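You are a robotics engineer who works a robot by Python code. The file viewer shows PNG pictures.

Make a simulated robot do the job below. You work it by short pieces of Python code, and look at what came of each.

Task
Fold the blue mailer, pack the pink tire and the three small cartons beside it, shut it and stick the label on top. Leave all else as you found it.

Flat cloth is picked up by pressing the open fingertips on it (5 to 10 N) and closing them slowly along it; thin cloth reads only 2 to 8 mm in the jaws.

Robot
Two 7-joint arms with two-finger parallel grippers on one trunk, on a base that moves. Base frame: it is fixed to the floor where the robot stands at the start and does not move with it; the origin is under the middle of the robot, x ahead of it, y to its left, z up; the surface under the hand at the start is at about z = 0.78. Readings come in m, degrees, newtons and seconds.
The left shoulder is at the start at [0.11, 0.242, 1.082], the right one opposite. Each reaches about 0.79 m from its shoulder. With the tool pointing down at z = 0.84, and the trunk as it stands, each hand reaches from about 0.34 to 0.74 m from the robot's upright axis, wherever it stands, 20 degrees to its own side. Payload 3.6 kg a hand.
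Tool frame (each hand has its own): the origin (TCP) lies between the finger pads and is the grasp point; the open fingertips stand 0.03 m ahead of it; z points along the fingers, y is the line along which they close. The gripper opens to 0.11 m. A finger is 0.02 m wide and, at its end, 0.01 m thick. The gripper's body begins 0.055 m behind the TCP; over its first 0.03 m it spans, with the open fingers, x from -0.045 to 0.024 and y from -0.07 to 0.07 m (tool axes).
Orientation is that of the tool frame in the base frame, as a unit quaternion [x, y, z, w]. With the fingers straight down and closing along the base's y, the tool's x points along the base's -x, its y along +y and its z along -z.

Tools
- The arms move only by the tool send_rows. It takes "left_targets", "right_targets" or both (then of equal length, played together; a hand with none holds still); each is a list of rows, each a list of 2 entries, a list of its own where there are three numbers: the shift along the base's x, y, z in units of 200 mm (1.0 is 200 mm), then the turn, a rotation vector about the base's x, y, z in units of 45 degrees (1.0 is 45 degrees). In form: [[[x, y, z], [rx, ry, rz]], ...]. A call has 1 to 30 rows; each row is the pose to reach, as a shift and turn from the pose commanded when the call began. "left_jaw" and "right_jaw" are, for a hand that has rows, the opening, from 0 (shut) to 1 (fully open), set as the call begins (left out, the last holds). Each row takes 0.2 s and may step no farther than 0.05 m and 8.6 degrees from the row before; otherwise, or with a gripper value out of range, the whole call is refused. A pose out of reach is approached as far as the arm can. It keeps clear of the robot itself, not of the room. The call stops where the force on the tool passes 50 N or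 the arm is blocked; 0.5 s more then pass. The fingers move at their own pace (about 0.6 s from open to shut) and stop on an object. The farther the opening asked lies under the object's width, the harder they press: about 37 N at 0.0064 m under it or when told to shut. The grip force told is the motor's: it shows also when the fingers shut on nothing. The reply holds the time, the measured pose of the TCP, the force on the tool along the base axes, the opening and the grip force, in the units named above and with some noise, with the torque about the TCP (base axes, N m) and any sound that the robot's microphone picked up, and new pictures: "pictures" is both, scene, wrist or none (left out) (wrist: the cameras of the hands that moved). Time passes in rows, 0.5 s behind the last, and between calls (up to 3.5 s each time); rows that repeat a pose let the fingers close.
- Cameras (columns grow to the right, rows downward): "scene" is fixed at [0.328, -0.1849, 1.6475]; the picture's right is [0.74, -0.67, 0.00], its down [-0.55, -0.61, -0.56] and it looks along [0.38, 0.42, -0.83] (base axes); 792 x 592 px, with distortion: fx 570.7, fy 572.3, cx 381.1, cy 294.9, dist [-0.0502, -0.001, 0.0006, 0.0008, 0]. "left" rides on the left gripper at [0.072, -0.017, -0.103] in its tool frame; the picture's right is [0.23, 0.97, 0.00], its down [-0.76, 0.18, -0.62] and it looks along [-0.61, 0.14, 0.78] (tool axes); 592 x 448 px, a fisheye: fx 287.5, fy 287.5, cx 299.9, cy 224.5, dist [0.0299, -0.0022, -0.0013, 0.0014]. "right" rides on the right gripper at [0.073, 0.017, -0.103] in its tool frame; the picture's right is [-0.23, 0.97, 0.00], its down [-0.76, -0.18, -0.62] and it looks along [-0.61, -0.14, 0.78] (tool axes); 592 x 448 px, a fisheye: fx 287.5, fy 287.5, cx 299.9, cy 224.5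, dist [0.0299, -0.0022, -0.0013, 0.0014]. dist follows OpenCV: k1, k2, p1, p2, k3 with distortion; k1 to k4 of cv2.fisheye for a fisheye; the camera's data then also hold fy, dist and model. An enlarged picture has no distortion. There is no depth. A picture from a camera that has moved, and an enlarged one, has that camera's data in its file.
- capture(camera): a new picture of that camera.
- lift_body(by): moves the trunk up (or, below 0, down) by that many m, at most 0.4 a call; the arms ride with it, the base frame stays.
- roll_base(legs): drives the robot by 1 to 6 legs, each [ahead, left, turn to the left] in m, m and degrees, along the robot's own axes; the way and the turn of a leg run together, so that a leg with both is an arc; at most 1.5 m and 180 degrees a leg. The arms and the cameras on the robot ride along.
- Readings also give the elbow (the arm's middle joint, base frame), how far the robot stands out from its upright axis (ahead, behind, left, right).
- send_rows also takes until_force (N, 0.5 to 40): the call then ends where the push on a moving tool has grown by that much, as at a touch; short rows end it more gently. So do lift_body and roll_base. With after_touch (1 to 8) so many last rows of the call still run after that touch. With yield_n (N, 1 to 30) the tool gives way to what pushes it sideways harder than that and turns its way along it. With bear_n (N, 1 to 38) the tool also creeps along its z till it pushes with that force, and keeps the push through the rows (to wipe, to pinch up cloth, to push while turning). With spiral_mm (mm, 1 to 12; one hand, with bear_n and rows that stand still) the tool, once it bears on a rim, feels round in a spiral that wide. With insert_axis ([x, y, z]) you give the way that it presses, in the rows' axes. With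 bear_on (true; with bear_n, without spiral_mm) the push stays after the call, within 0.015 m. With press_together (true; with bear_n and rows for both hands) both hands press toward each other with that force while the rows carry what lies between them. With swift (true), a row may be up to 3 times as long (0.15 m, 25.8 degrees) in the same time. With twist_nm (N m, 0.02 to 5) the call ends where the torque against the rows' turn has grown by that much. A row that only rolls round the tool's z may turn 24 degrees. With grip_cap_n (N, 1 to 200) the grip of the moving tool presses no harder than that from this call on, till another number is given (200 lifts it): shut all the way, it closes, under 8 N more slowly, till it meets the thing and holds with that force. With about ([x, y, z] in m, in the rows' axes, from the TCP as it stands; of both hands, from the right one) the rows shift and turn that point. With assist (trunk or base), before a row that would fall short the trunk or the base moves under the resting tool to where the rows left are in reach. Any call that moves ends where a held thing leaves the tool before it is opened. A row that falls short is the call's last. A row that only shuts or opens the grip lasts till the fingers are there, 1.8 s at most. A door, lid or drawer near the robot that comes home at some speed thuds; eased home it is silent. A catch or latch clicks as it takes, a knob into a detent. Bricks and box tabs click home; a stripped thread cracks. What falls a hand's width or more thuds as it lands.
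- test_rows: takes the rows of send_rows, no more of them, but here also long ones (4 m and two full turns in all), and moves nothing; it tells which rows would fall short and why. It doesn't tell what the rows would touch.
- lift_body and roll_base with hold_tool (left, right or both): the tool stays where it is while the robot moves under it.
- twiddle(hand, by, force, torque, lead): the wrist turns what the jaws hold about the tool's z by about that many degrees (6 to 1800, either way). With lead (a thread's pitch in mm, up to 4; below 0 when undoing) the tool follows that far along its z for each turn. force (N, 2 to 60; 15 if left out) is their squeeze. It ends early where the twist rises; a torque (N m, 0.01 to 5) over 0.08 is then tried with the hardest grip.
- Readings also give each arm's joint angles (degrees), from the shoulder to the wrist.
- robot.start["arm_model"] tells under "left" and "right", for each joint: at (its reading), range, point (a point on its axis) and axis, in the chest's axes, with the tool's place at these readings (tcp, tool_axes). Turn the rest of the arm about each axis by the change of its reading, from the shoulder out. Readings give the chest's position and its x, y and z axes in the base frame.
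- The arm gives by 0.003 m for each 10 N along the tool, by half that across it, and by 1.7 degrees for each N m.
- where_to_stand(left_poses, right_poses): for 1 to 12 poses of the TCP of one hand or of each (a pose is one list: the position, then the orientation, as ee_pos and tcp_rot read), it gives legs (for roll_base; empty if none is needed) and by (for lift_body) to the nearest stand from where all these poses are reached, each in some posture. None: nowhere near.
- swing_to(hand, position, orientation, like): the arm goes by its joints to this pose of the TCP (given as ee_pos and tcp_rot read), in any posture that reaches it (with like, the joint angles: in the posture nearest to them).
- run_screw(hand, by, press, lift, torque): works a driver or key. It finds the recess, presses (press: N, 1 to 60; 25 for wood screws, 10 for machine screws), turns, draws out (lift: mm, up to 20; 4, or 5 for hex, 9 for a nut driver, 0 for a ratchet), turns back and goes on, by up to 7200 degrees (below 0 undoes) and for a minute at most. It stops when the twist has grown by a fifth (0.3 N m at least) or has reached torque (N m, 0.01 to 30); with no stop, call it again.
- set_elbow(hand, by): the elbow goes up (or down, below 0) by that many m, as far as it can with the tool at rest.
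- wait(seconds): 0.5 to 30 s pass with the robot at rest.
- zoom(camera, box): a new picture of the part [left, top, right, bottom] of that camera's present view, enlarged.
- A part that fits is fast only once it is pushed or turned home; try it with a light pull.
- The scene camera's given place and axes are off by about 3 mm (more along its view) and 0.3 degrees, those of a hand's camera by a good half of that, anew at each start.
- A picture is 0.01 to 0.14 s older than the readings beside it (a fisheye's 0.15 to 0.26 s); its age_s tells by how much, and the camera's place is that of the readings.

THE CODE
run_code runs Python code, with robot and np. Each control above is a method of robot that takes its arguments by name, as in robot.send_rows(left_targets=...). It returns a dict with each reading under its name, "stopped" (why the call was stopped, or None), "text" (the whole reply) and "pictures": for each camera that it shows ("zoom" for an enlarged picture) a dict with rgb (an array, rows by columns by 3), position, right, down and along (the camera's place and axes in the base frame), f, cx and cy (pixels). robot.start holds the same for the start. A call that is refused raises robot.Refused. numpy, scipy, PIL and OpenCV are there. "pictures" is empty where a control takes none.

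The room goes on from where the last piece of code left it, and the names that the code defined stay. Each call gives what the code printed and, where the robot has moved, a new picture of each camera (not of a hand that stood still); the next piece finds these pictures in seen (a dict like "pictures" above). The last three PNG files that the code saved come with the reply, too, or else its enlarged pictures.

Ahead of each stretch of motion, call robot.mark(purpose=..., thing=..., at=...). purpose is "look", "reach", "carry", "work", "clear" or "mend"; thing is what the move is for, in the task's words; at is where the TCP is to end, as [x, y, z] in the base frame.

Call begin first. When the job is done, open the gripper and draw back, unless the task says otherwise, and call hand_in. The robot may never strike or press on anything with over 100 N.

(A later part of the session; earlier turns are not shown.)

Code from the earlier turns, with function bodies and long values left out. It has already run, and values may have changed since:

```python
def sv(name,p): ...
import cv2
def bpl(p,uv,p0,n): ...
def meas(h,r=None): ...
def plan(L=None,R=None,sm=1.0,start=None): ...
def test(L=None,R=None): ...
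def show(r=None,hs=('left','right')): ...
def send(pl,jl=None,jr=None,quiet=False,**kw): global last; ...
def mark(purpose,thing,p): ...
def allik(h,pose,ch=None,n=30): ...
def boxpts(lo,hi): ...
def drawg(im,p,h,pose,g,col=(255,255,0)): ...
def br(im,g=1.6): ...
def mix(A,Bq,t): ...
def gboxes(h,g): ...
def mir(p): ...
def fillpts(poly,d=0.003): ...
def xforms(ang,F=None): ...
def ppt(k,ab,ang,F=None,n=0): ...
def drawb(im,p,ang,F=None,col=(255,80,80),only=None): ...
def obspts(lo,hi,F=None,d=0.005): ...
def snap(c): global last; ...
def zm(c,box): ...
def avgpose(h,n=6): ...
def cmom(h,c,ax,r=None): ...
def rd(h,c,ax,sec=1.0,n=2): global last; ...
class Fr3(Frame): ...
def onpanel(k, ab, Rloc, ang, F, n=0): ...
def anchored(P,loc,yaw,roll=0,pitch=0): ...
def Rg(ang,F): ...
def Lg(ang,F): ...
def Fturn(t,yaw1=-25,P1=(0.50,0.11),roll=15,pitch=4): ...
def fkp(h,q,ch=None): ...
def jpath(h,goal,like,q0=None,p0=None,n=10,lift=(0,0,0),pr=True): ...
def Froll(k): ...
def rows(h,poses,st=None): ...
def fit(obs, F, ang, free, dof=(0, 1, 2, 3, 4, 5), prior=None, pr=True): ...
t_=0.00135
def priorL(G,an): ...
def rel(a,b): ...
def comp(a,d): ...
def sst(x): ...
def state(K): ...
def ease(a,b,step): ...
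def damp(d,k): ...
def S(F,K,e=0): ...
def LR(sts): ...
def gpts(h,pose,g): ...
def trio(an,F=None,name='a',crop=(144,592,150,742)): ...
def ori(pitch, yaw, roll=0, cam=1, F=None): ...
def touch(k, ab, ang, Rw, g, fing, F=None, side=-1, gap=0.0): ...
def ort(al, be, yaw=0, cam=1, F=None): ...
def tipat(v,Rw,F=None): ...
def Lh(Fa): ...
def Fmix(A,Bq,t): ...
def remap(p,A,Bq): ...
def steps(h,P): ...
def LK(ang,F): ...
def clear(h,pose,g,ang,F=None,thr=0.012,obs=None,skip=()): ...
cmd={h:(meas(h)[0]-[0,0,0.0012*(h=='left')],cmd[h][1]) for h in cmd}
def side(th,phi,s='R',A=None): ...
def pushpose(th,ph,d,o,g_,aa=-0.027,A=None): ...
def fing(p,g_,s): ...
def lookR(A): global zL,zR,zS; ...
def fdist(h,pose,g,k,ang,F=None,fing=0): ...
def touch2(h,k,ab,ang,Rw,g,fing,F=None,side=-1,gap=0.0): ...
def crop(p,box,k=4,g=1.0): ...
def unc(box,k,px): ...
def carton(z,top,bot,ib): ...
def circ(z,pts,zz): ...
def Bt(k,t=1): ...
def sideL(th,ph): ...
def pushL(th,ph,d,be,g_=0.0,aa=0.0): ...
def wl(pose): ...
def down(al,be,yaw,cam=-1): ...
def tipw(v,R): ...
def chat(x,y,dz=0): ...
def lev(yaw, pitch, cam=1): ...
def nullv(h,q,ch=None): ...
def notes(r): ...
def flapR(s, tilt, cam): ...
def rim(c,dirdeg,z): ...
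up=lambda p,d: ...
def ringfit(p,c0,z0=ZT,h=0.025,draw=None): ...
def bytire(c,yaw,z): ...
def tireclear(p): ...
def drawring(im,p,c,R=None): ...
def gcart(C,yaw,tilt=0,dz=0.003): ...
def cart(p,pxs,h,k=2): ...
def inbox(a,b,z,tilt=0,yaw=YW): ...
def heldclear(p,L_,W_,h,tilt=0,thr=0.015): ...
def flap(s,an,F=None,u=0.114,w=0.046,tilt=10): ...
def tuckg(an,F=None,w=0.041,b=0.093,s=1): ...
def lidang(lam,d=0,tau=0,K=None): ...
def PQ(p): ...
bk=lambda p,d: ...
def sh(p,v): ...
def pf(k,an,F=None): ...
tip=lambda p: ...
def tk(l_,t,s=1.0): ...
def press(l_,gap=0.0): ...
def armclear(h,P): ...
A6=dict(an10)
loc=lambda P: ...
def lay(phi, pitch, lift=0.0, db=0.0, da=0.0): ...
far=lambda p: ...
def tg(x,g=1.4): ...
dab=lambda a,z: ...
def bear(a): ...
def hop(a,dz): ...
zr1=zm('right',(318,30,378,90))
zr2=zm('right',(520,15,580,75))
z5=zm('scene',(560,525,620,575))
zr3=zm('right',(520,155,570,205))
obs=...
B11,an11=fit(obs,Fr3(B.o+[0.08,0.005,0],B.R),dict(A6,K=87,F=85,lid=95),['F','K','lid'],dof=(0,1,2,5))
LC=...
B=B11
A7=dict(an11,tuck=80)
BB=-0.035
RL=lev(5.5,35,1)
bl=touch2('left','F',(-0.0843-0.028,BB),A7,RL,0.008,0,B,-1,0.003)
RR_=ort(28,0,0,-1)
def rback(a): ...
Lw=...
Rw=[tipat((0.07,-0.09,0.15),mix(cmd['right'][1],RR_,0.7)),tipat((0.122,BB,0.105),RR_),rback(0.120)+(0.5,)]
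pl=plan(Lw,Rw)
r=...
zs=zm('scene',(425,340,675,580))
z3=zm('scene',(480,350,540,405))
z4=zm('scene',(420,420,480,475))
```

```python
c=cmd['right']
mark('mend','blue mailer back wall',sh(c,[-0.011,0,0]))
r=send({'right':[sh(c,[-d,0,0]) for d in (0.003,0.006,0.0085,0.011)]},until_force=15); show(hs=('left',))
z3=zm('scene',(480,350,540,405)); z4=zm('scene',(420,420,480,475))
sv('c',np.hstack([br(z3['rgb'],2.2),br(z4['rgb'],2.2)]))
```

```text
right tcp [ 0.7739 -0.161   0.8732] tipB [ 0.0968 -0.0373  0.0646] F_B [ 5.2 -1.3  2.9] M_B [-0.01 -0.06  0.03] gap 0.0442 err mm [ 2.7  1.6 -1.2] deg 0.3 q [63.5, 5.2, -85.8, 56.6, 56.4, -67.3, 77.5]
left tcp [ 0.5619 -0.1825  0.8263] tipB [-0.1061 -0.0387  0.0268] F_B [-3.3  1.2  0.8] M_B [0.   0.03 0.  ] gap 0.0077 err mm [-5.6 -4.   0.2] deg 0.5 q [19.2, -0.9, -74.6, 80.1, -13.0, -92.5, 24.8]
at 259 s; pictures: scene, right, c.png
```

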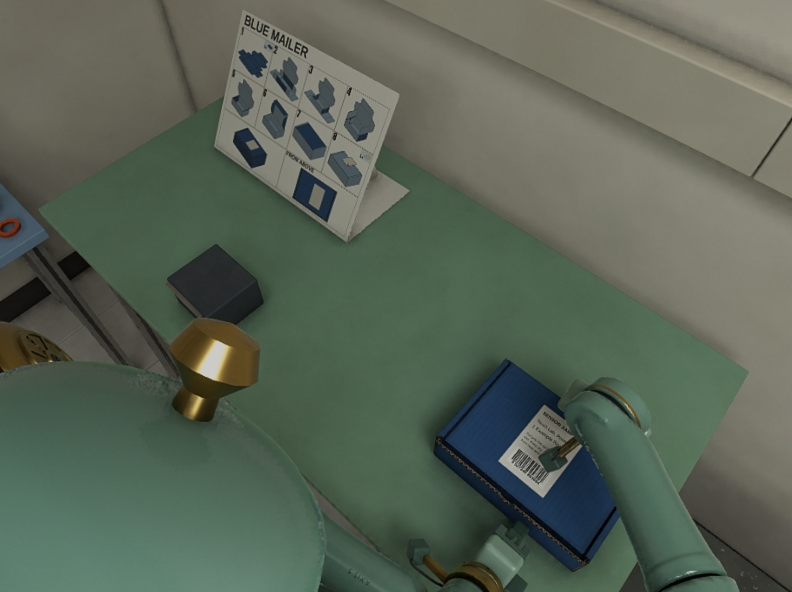

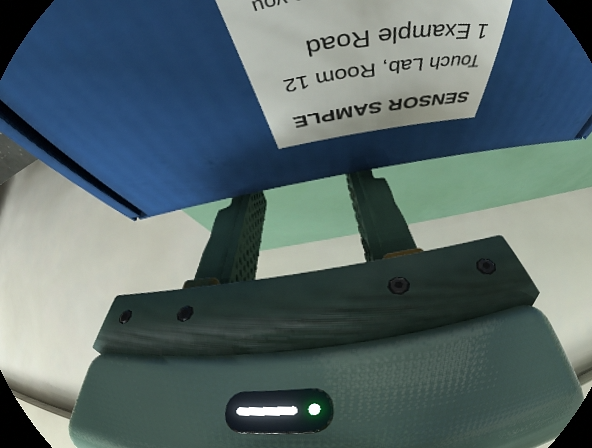

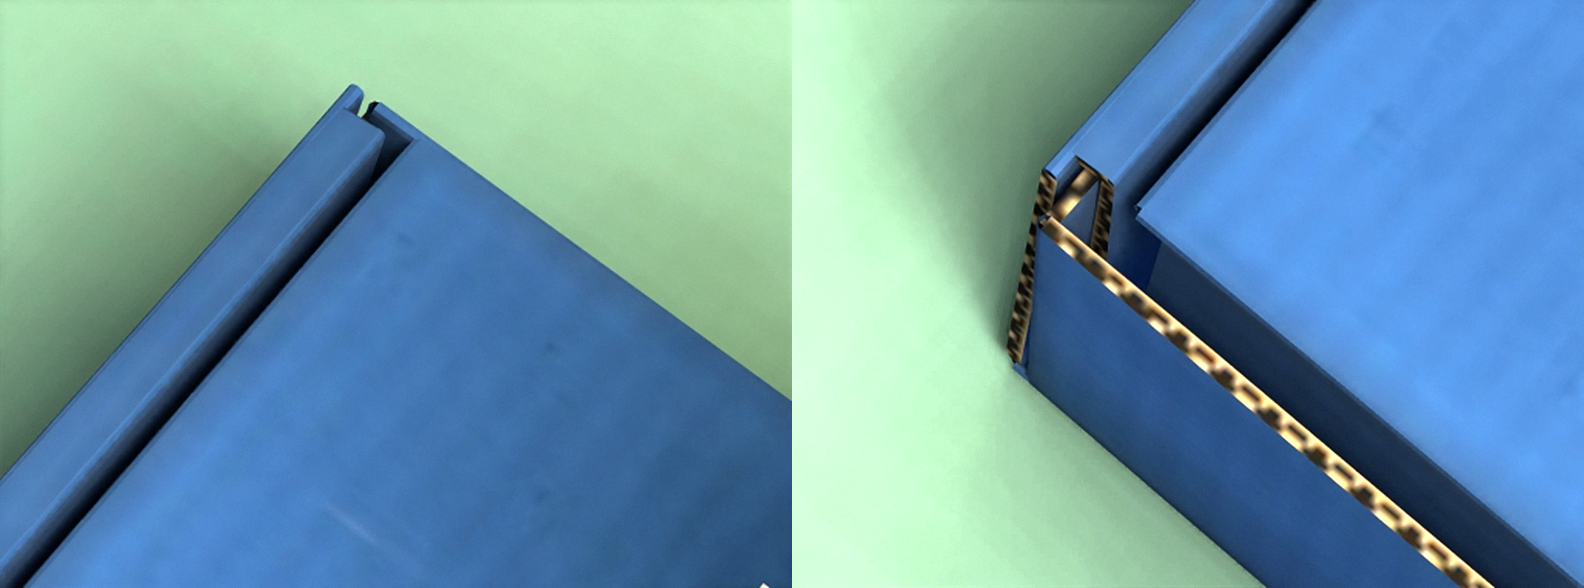

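```python
c=cmd['right']; cl=(meas('left')[0],cmd['left'][1]); cmd['left']=cl
c2=sh(c,[-0.002,0,0])
Rw=[sh(c,[0.012,0,0.003])+(0.4,),sh(c,[0.008,-0.005,0.045])+(0.8,),sh(c,[-0.01,-0.04,0.085])]
Lw=[sh(cl,[-0.012,0,0.004])+(0.4,),sh(cl,[-0.018,0.03,0.04])+(0.8,),sh(cl,[-0.02,0.075,0.075])]
pl=plan(Lw,Rw,start={'left':cl,'right':c2}); pl['right']=[c2,c2]+pl['right']; pl['left']=[cl,cl]+pl['left']
eR=tipw((0.62,-0.36,0.99),ort(10,0,0,-1)); eL=tipw((0.58,0.14,0.95),lev(-8,35,1))
pl2=plan([eL],[eR],start={h:pl[h][-1] for h in pl})
t=robot.test_rows(left_targets=rows('left',pl['left']+pl2['left']),right_targets=rows('right',pl['right']+pl2['right']))['text']; print(t)
Bn=Fr3(B.p((-0.006,0,0)),B.R); An=dict(A7,K=90,lid=92)
for h,g_ in (('left',0.07),('right',0.07)): print(h,[(i,clear(h,p,g_,An,F=Bn,thr=0.015)) for i,p in enumerate([pl[h][-1]]+pl2[h]) if clear(h,p,g_,An,F=Bn,thr=0.015)])
if 'every row' in t:
    mark('clear','blue mailer',eR); r=send(pl,quiet=True)
    if not r['stopped']: r=send(pl2,jl=0.07,jr=0.07)
zs=zm('scene',(415,345,665,585)); sv('a',br(zs['rgb'],1.7))
```

```text
every row is in reach
left []
right []
left tcp [0.5567 0.1447 0.9681] tipB [-0.0808  0.2818  0.1686] F_B [0.3 0.1 0.3] M_B [ 0.01  0.01 -0.02] gap 0.0699 err mm [1.  1.3 0.9] deg 0.5 q [15.6, 73.8, -58.8, 136.4, 1.9, -61.4, 11.2]
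right tcp [ 0.6137 -0.3602  1.0192] tipB [-0.0909 -0.2202  0.2074] F_B [ 0.1  0.2 -0.5] M_B [ 0.03 -0.   -0.02] gap 0.0701 err mm [-1.1  0.3 -0.3] deg 0.6 q [73.2, 53.1, -80.5, 117.3, 98.4, -100.8, 88.9]
at 262 s; pictures: scene, right, left, a.png
```

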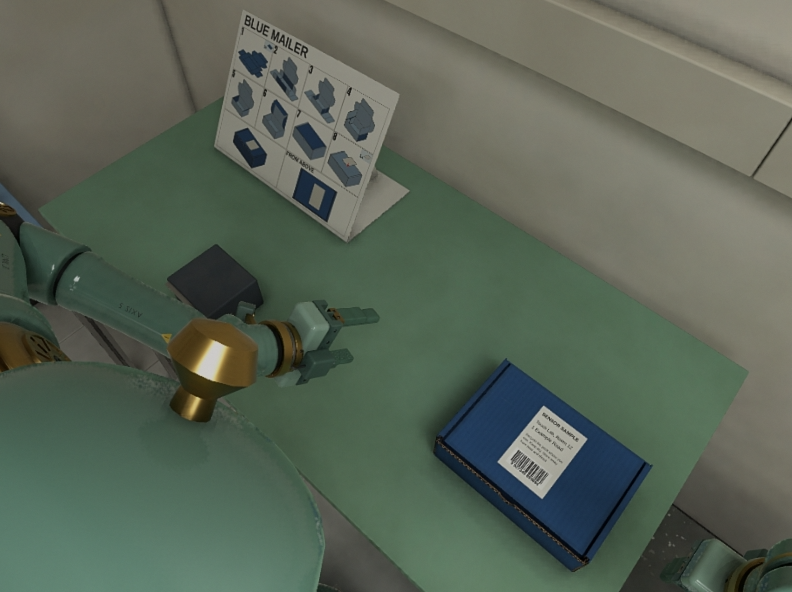

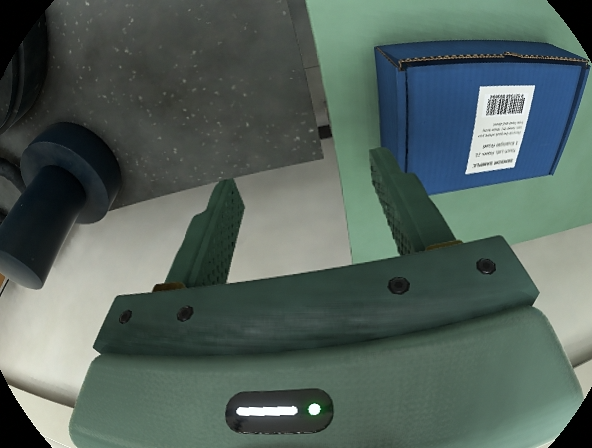

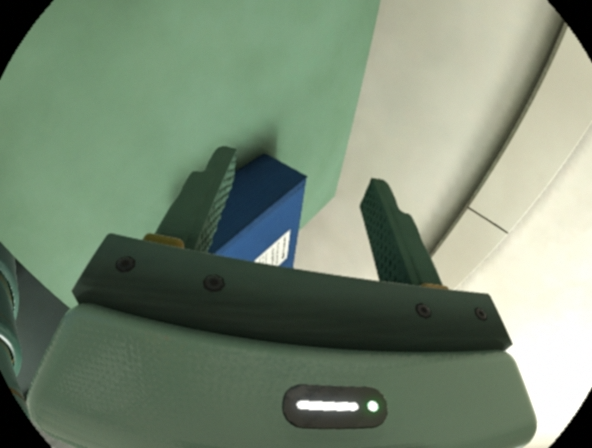

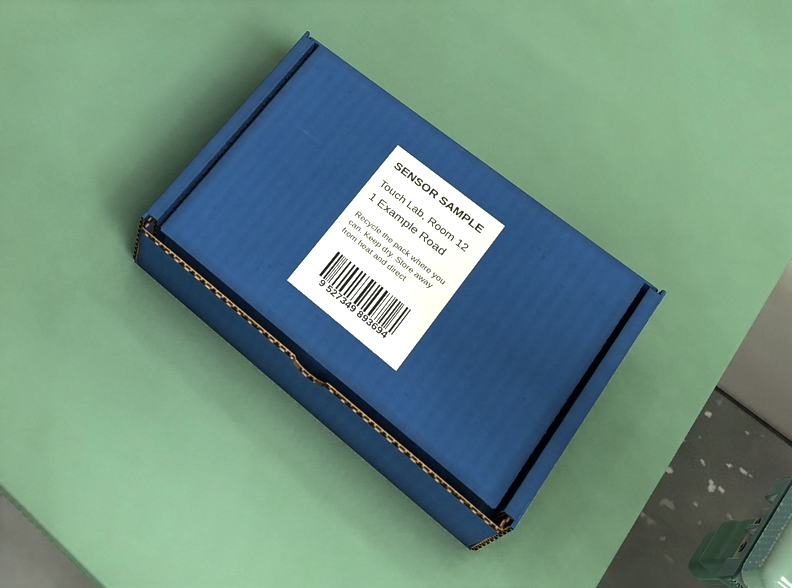

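```python
r=robot.wait(seconds=5); notes(r)
zs2=zm('scene',(415,345,665,585)); zr=zm('right',(370,30,590,200))
g=lambda x:cv2.GaussianBlur(cv2.cvtColor(x['rgb'],cv2.COLOR_RGB2GRAY),(0,0),1.5).astype(np.float32)
for nm,(x0,y0,x1,y1) in (('lid front',(150,200,330,380)),('label',(290,140,510,375))):
    print(nm,cv2.phaseCorrelate(g(zs)[y0:y1,x0:x1].copy(),g(zs2)[y0:y1,x0:x1].copy()))
p=snap('scene'); p0=robot.start['pictures']['scene']
sv('a',np.hstack([br(p0['rgb'],1.3),br(p['rgb'],1.3)])); sv('b',br(zr['rgb'],1.8))
```

```text
lid front ((-0.0063531114327304294, 0.004917116898212726), 1.0164168955955977)
label ((0.5025766870821968, 0.002565258222745115), 1.0123103709044279)
at 267 s; pictures: scene, a.png, b.png
```

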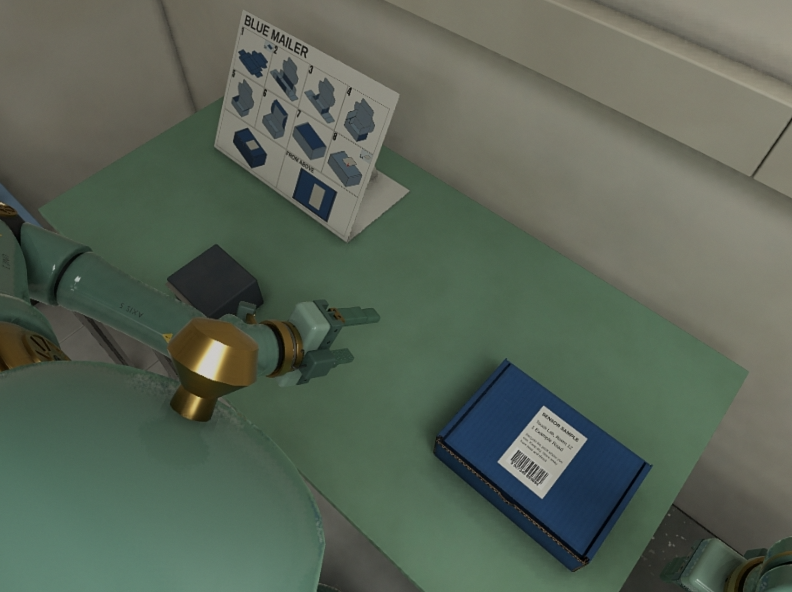

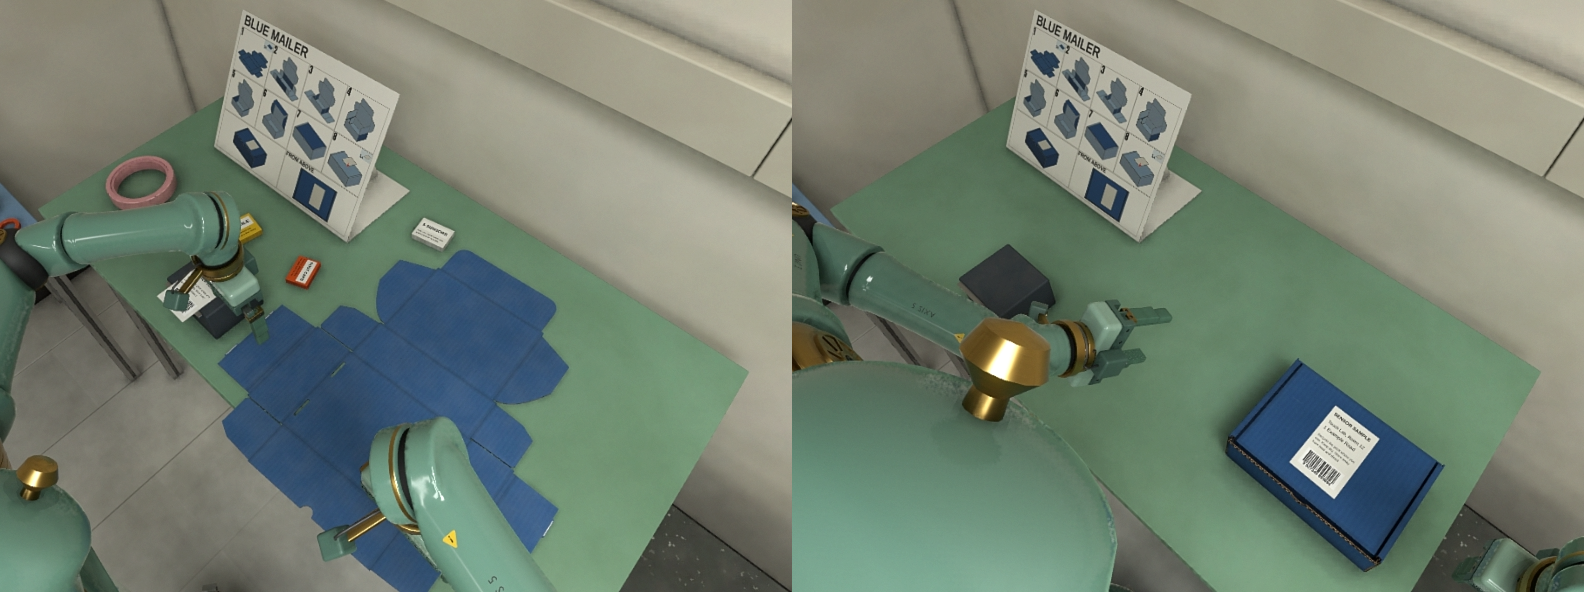

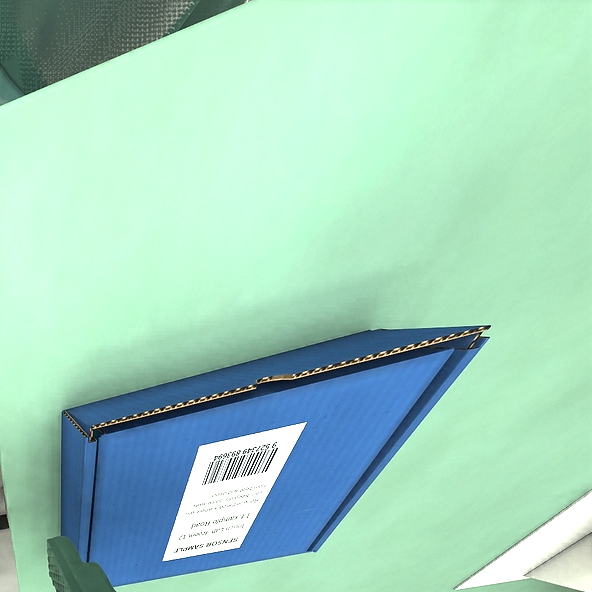

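Request:
hand_in()

```text
Handed in.
```

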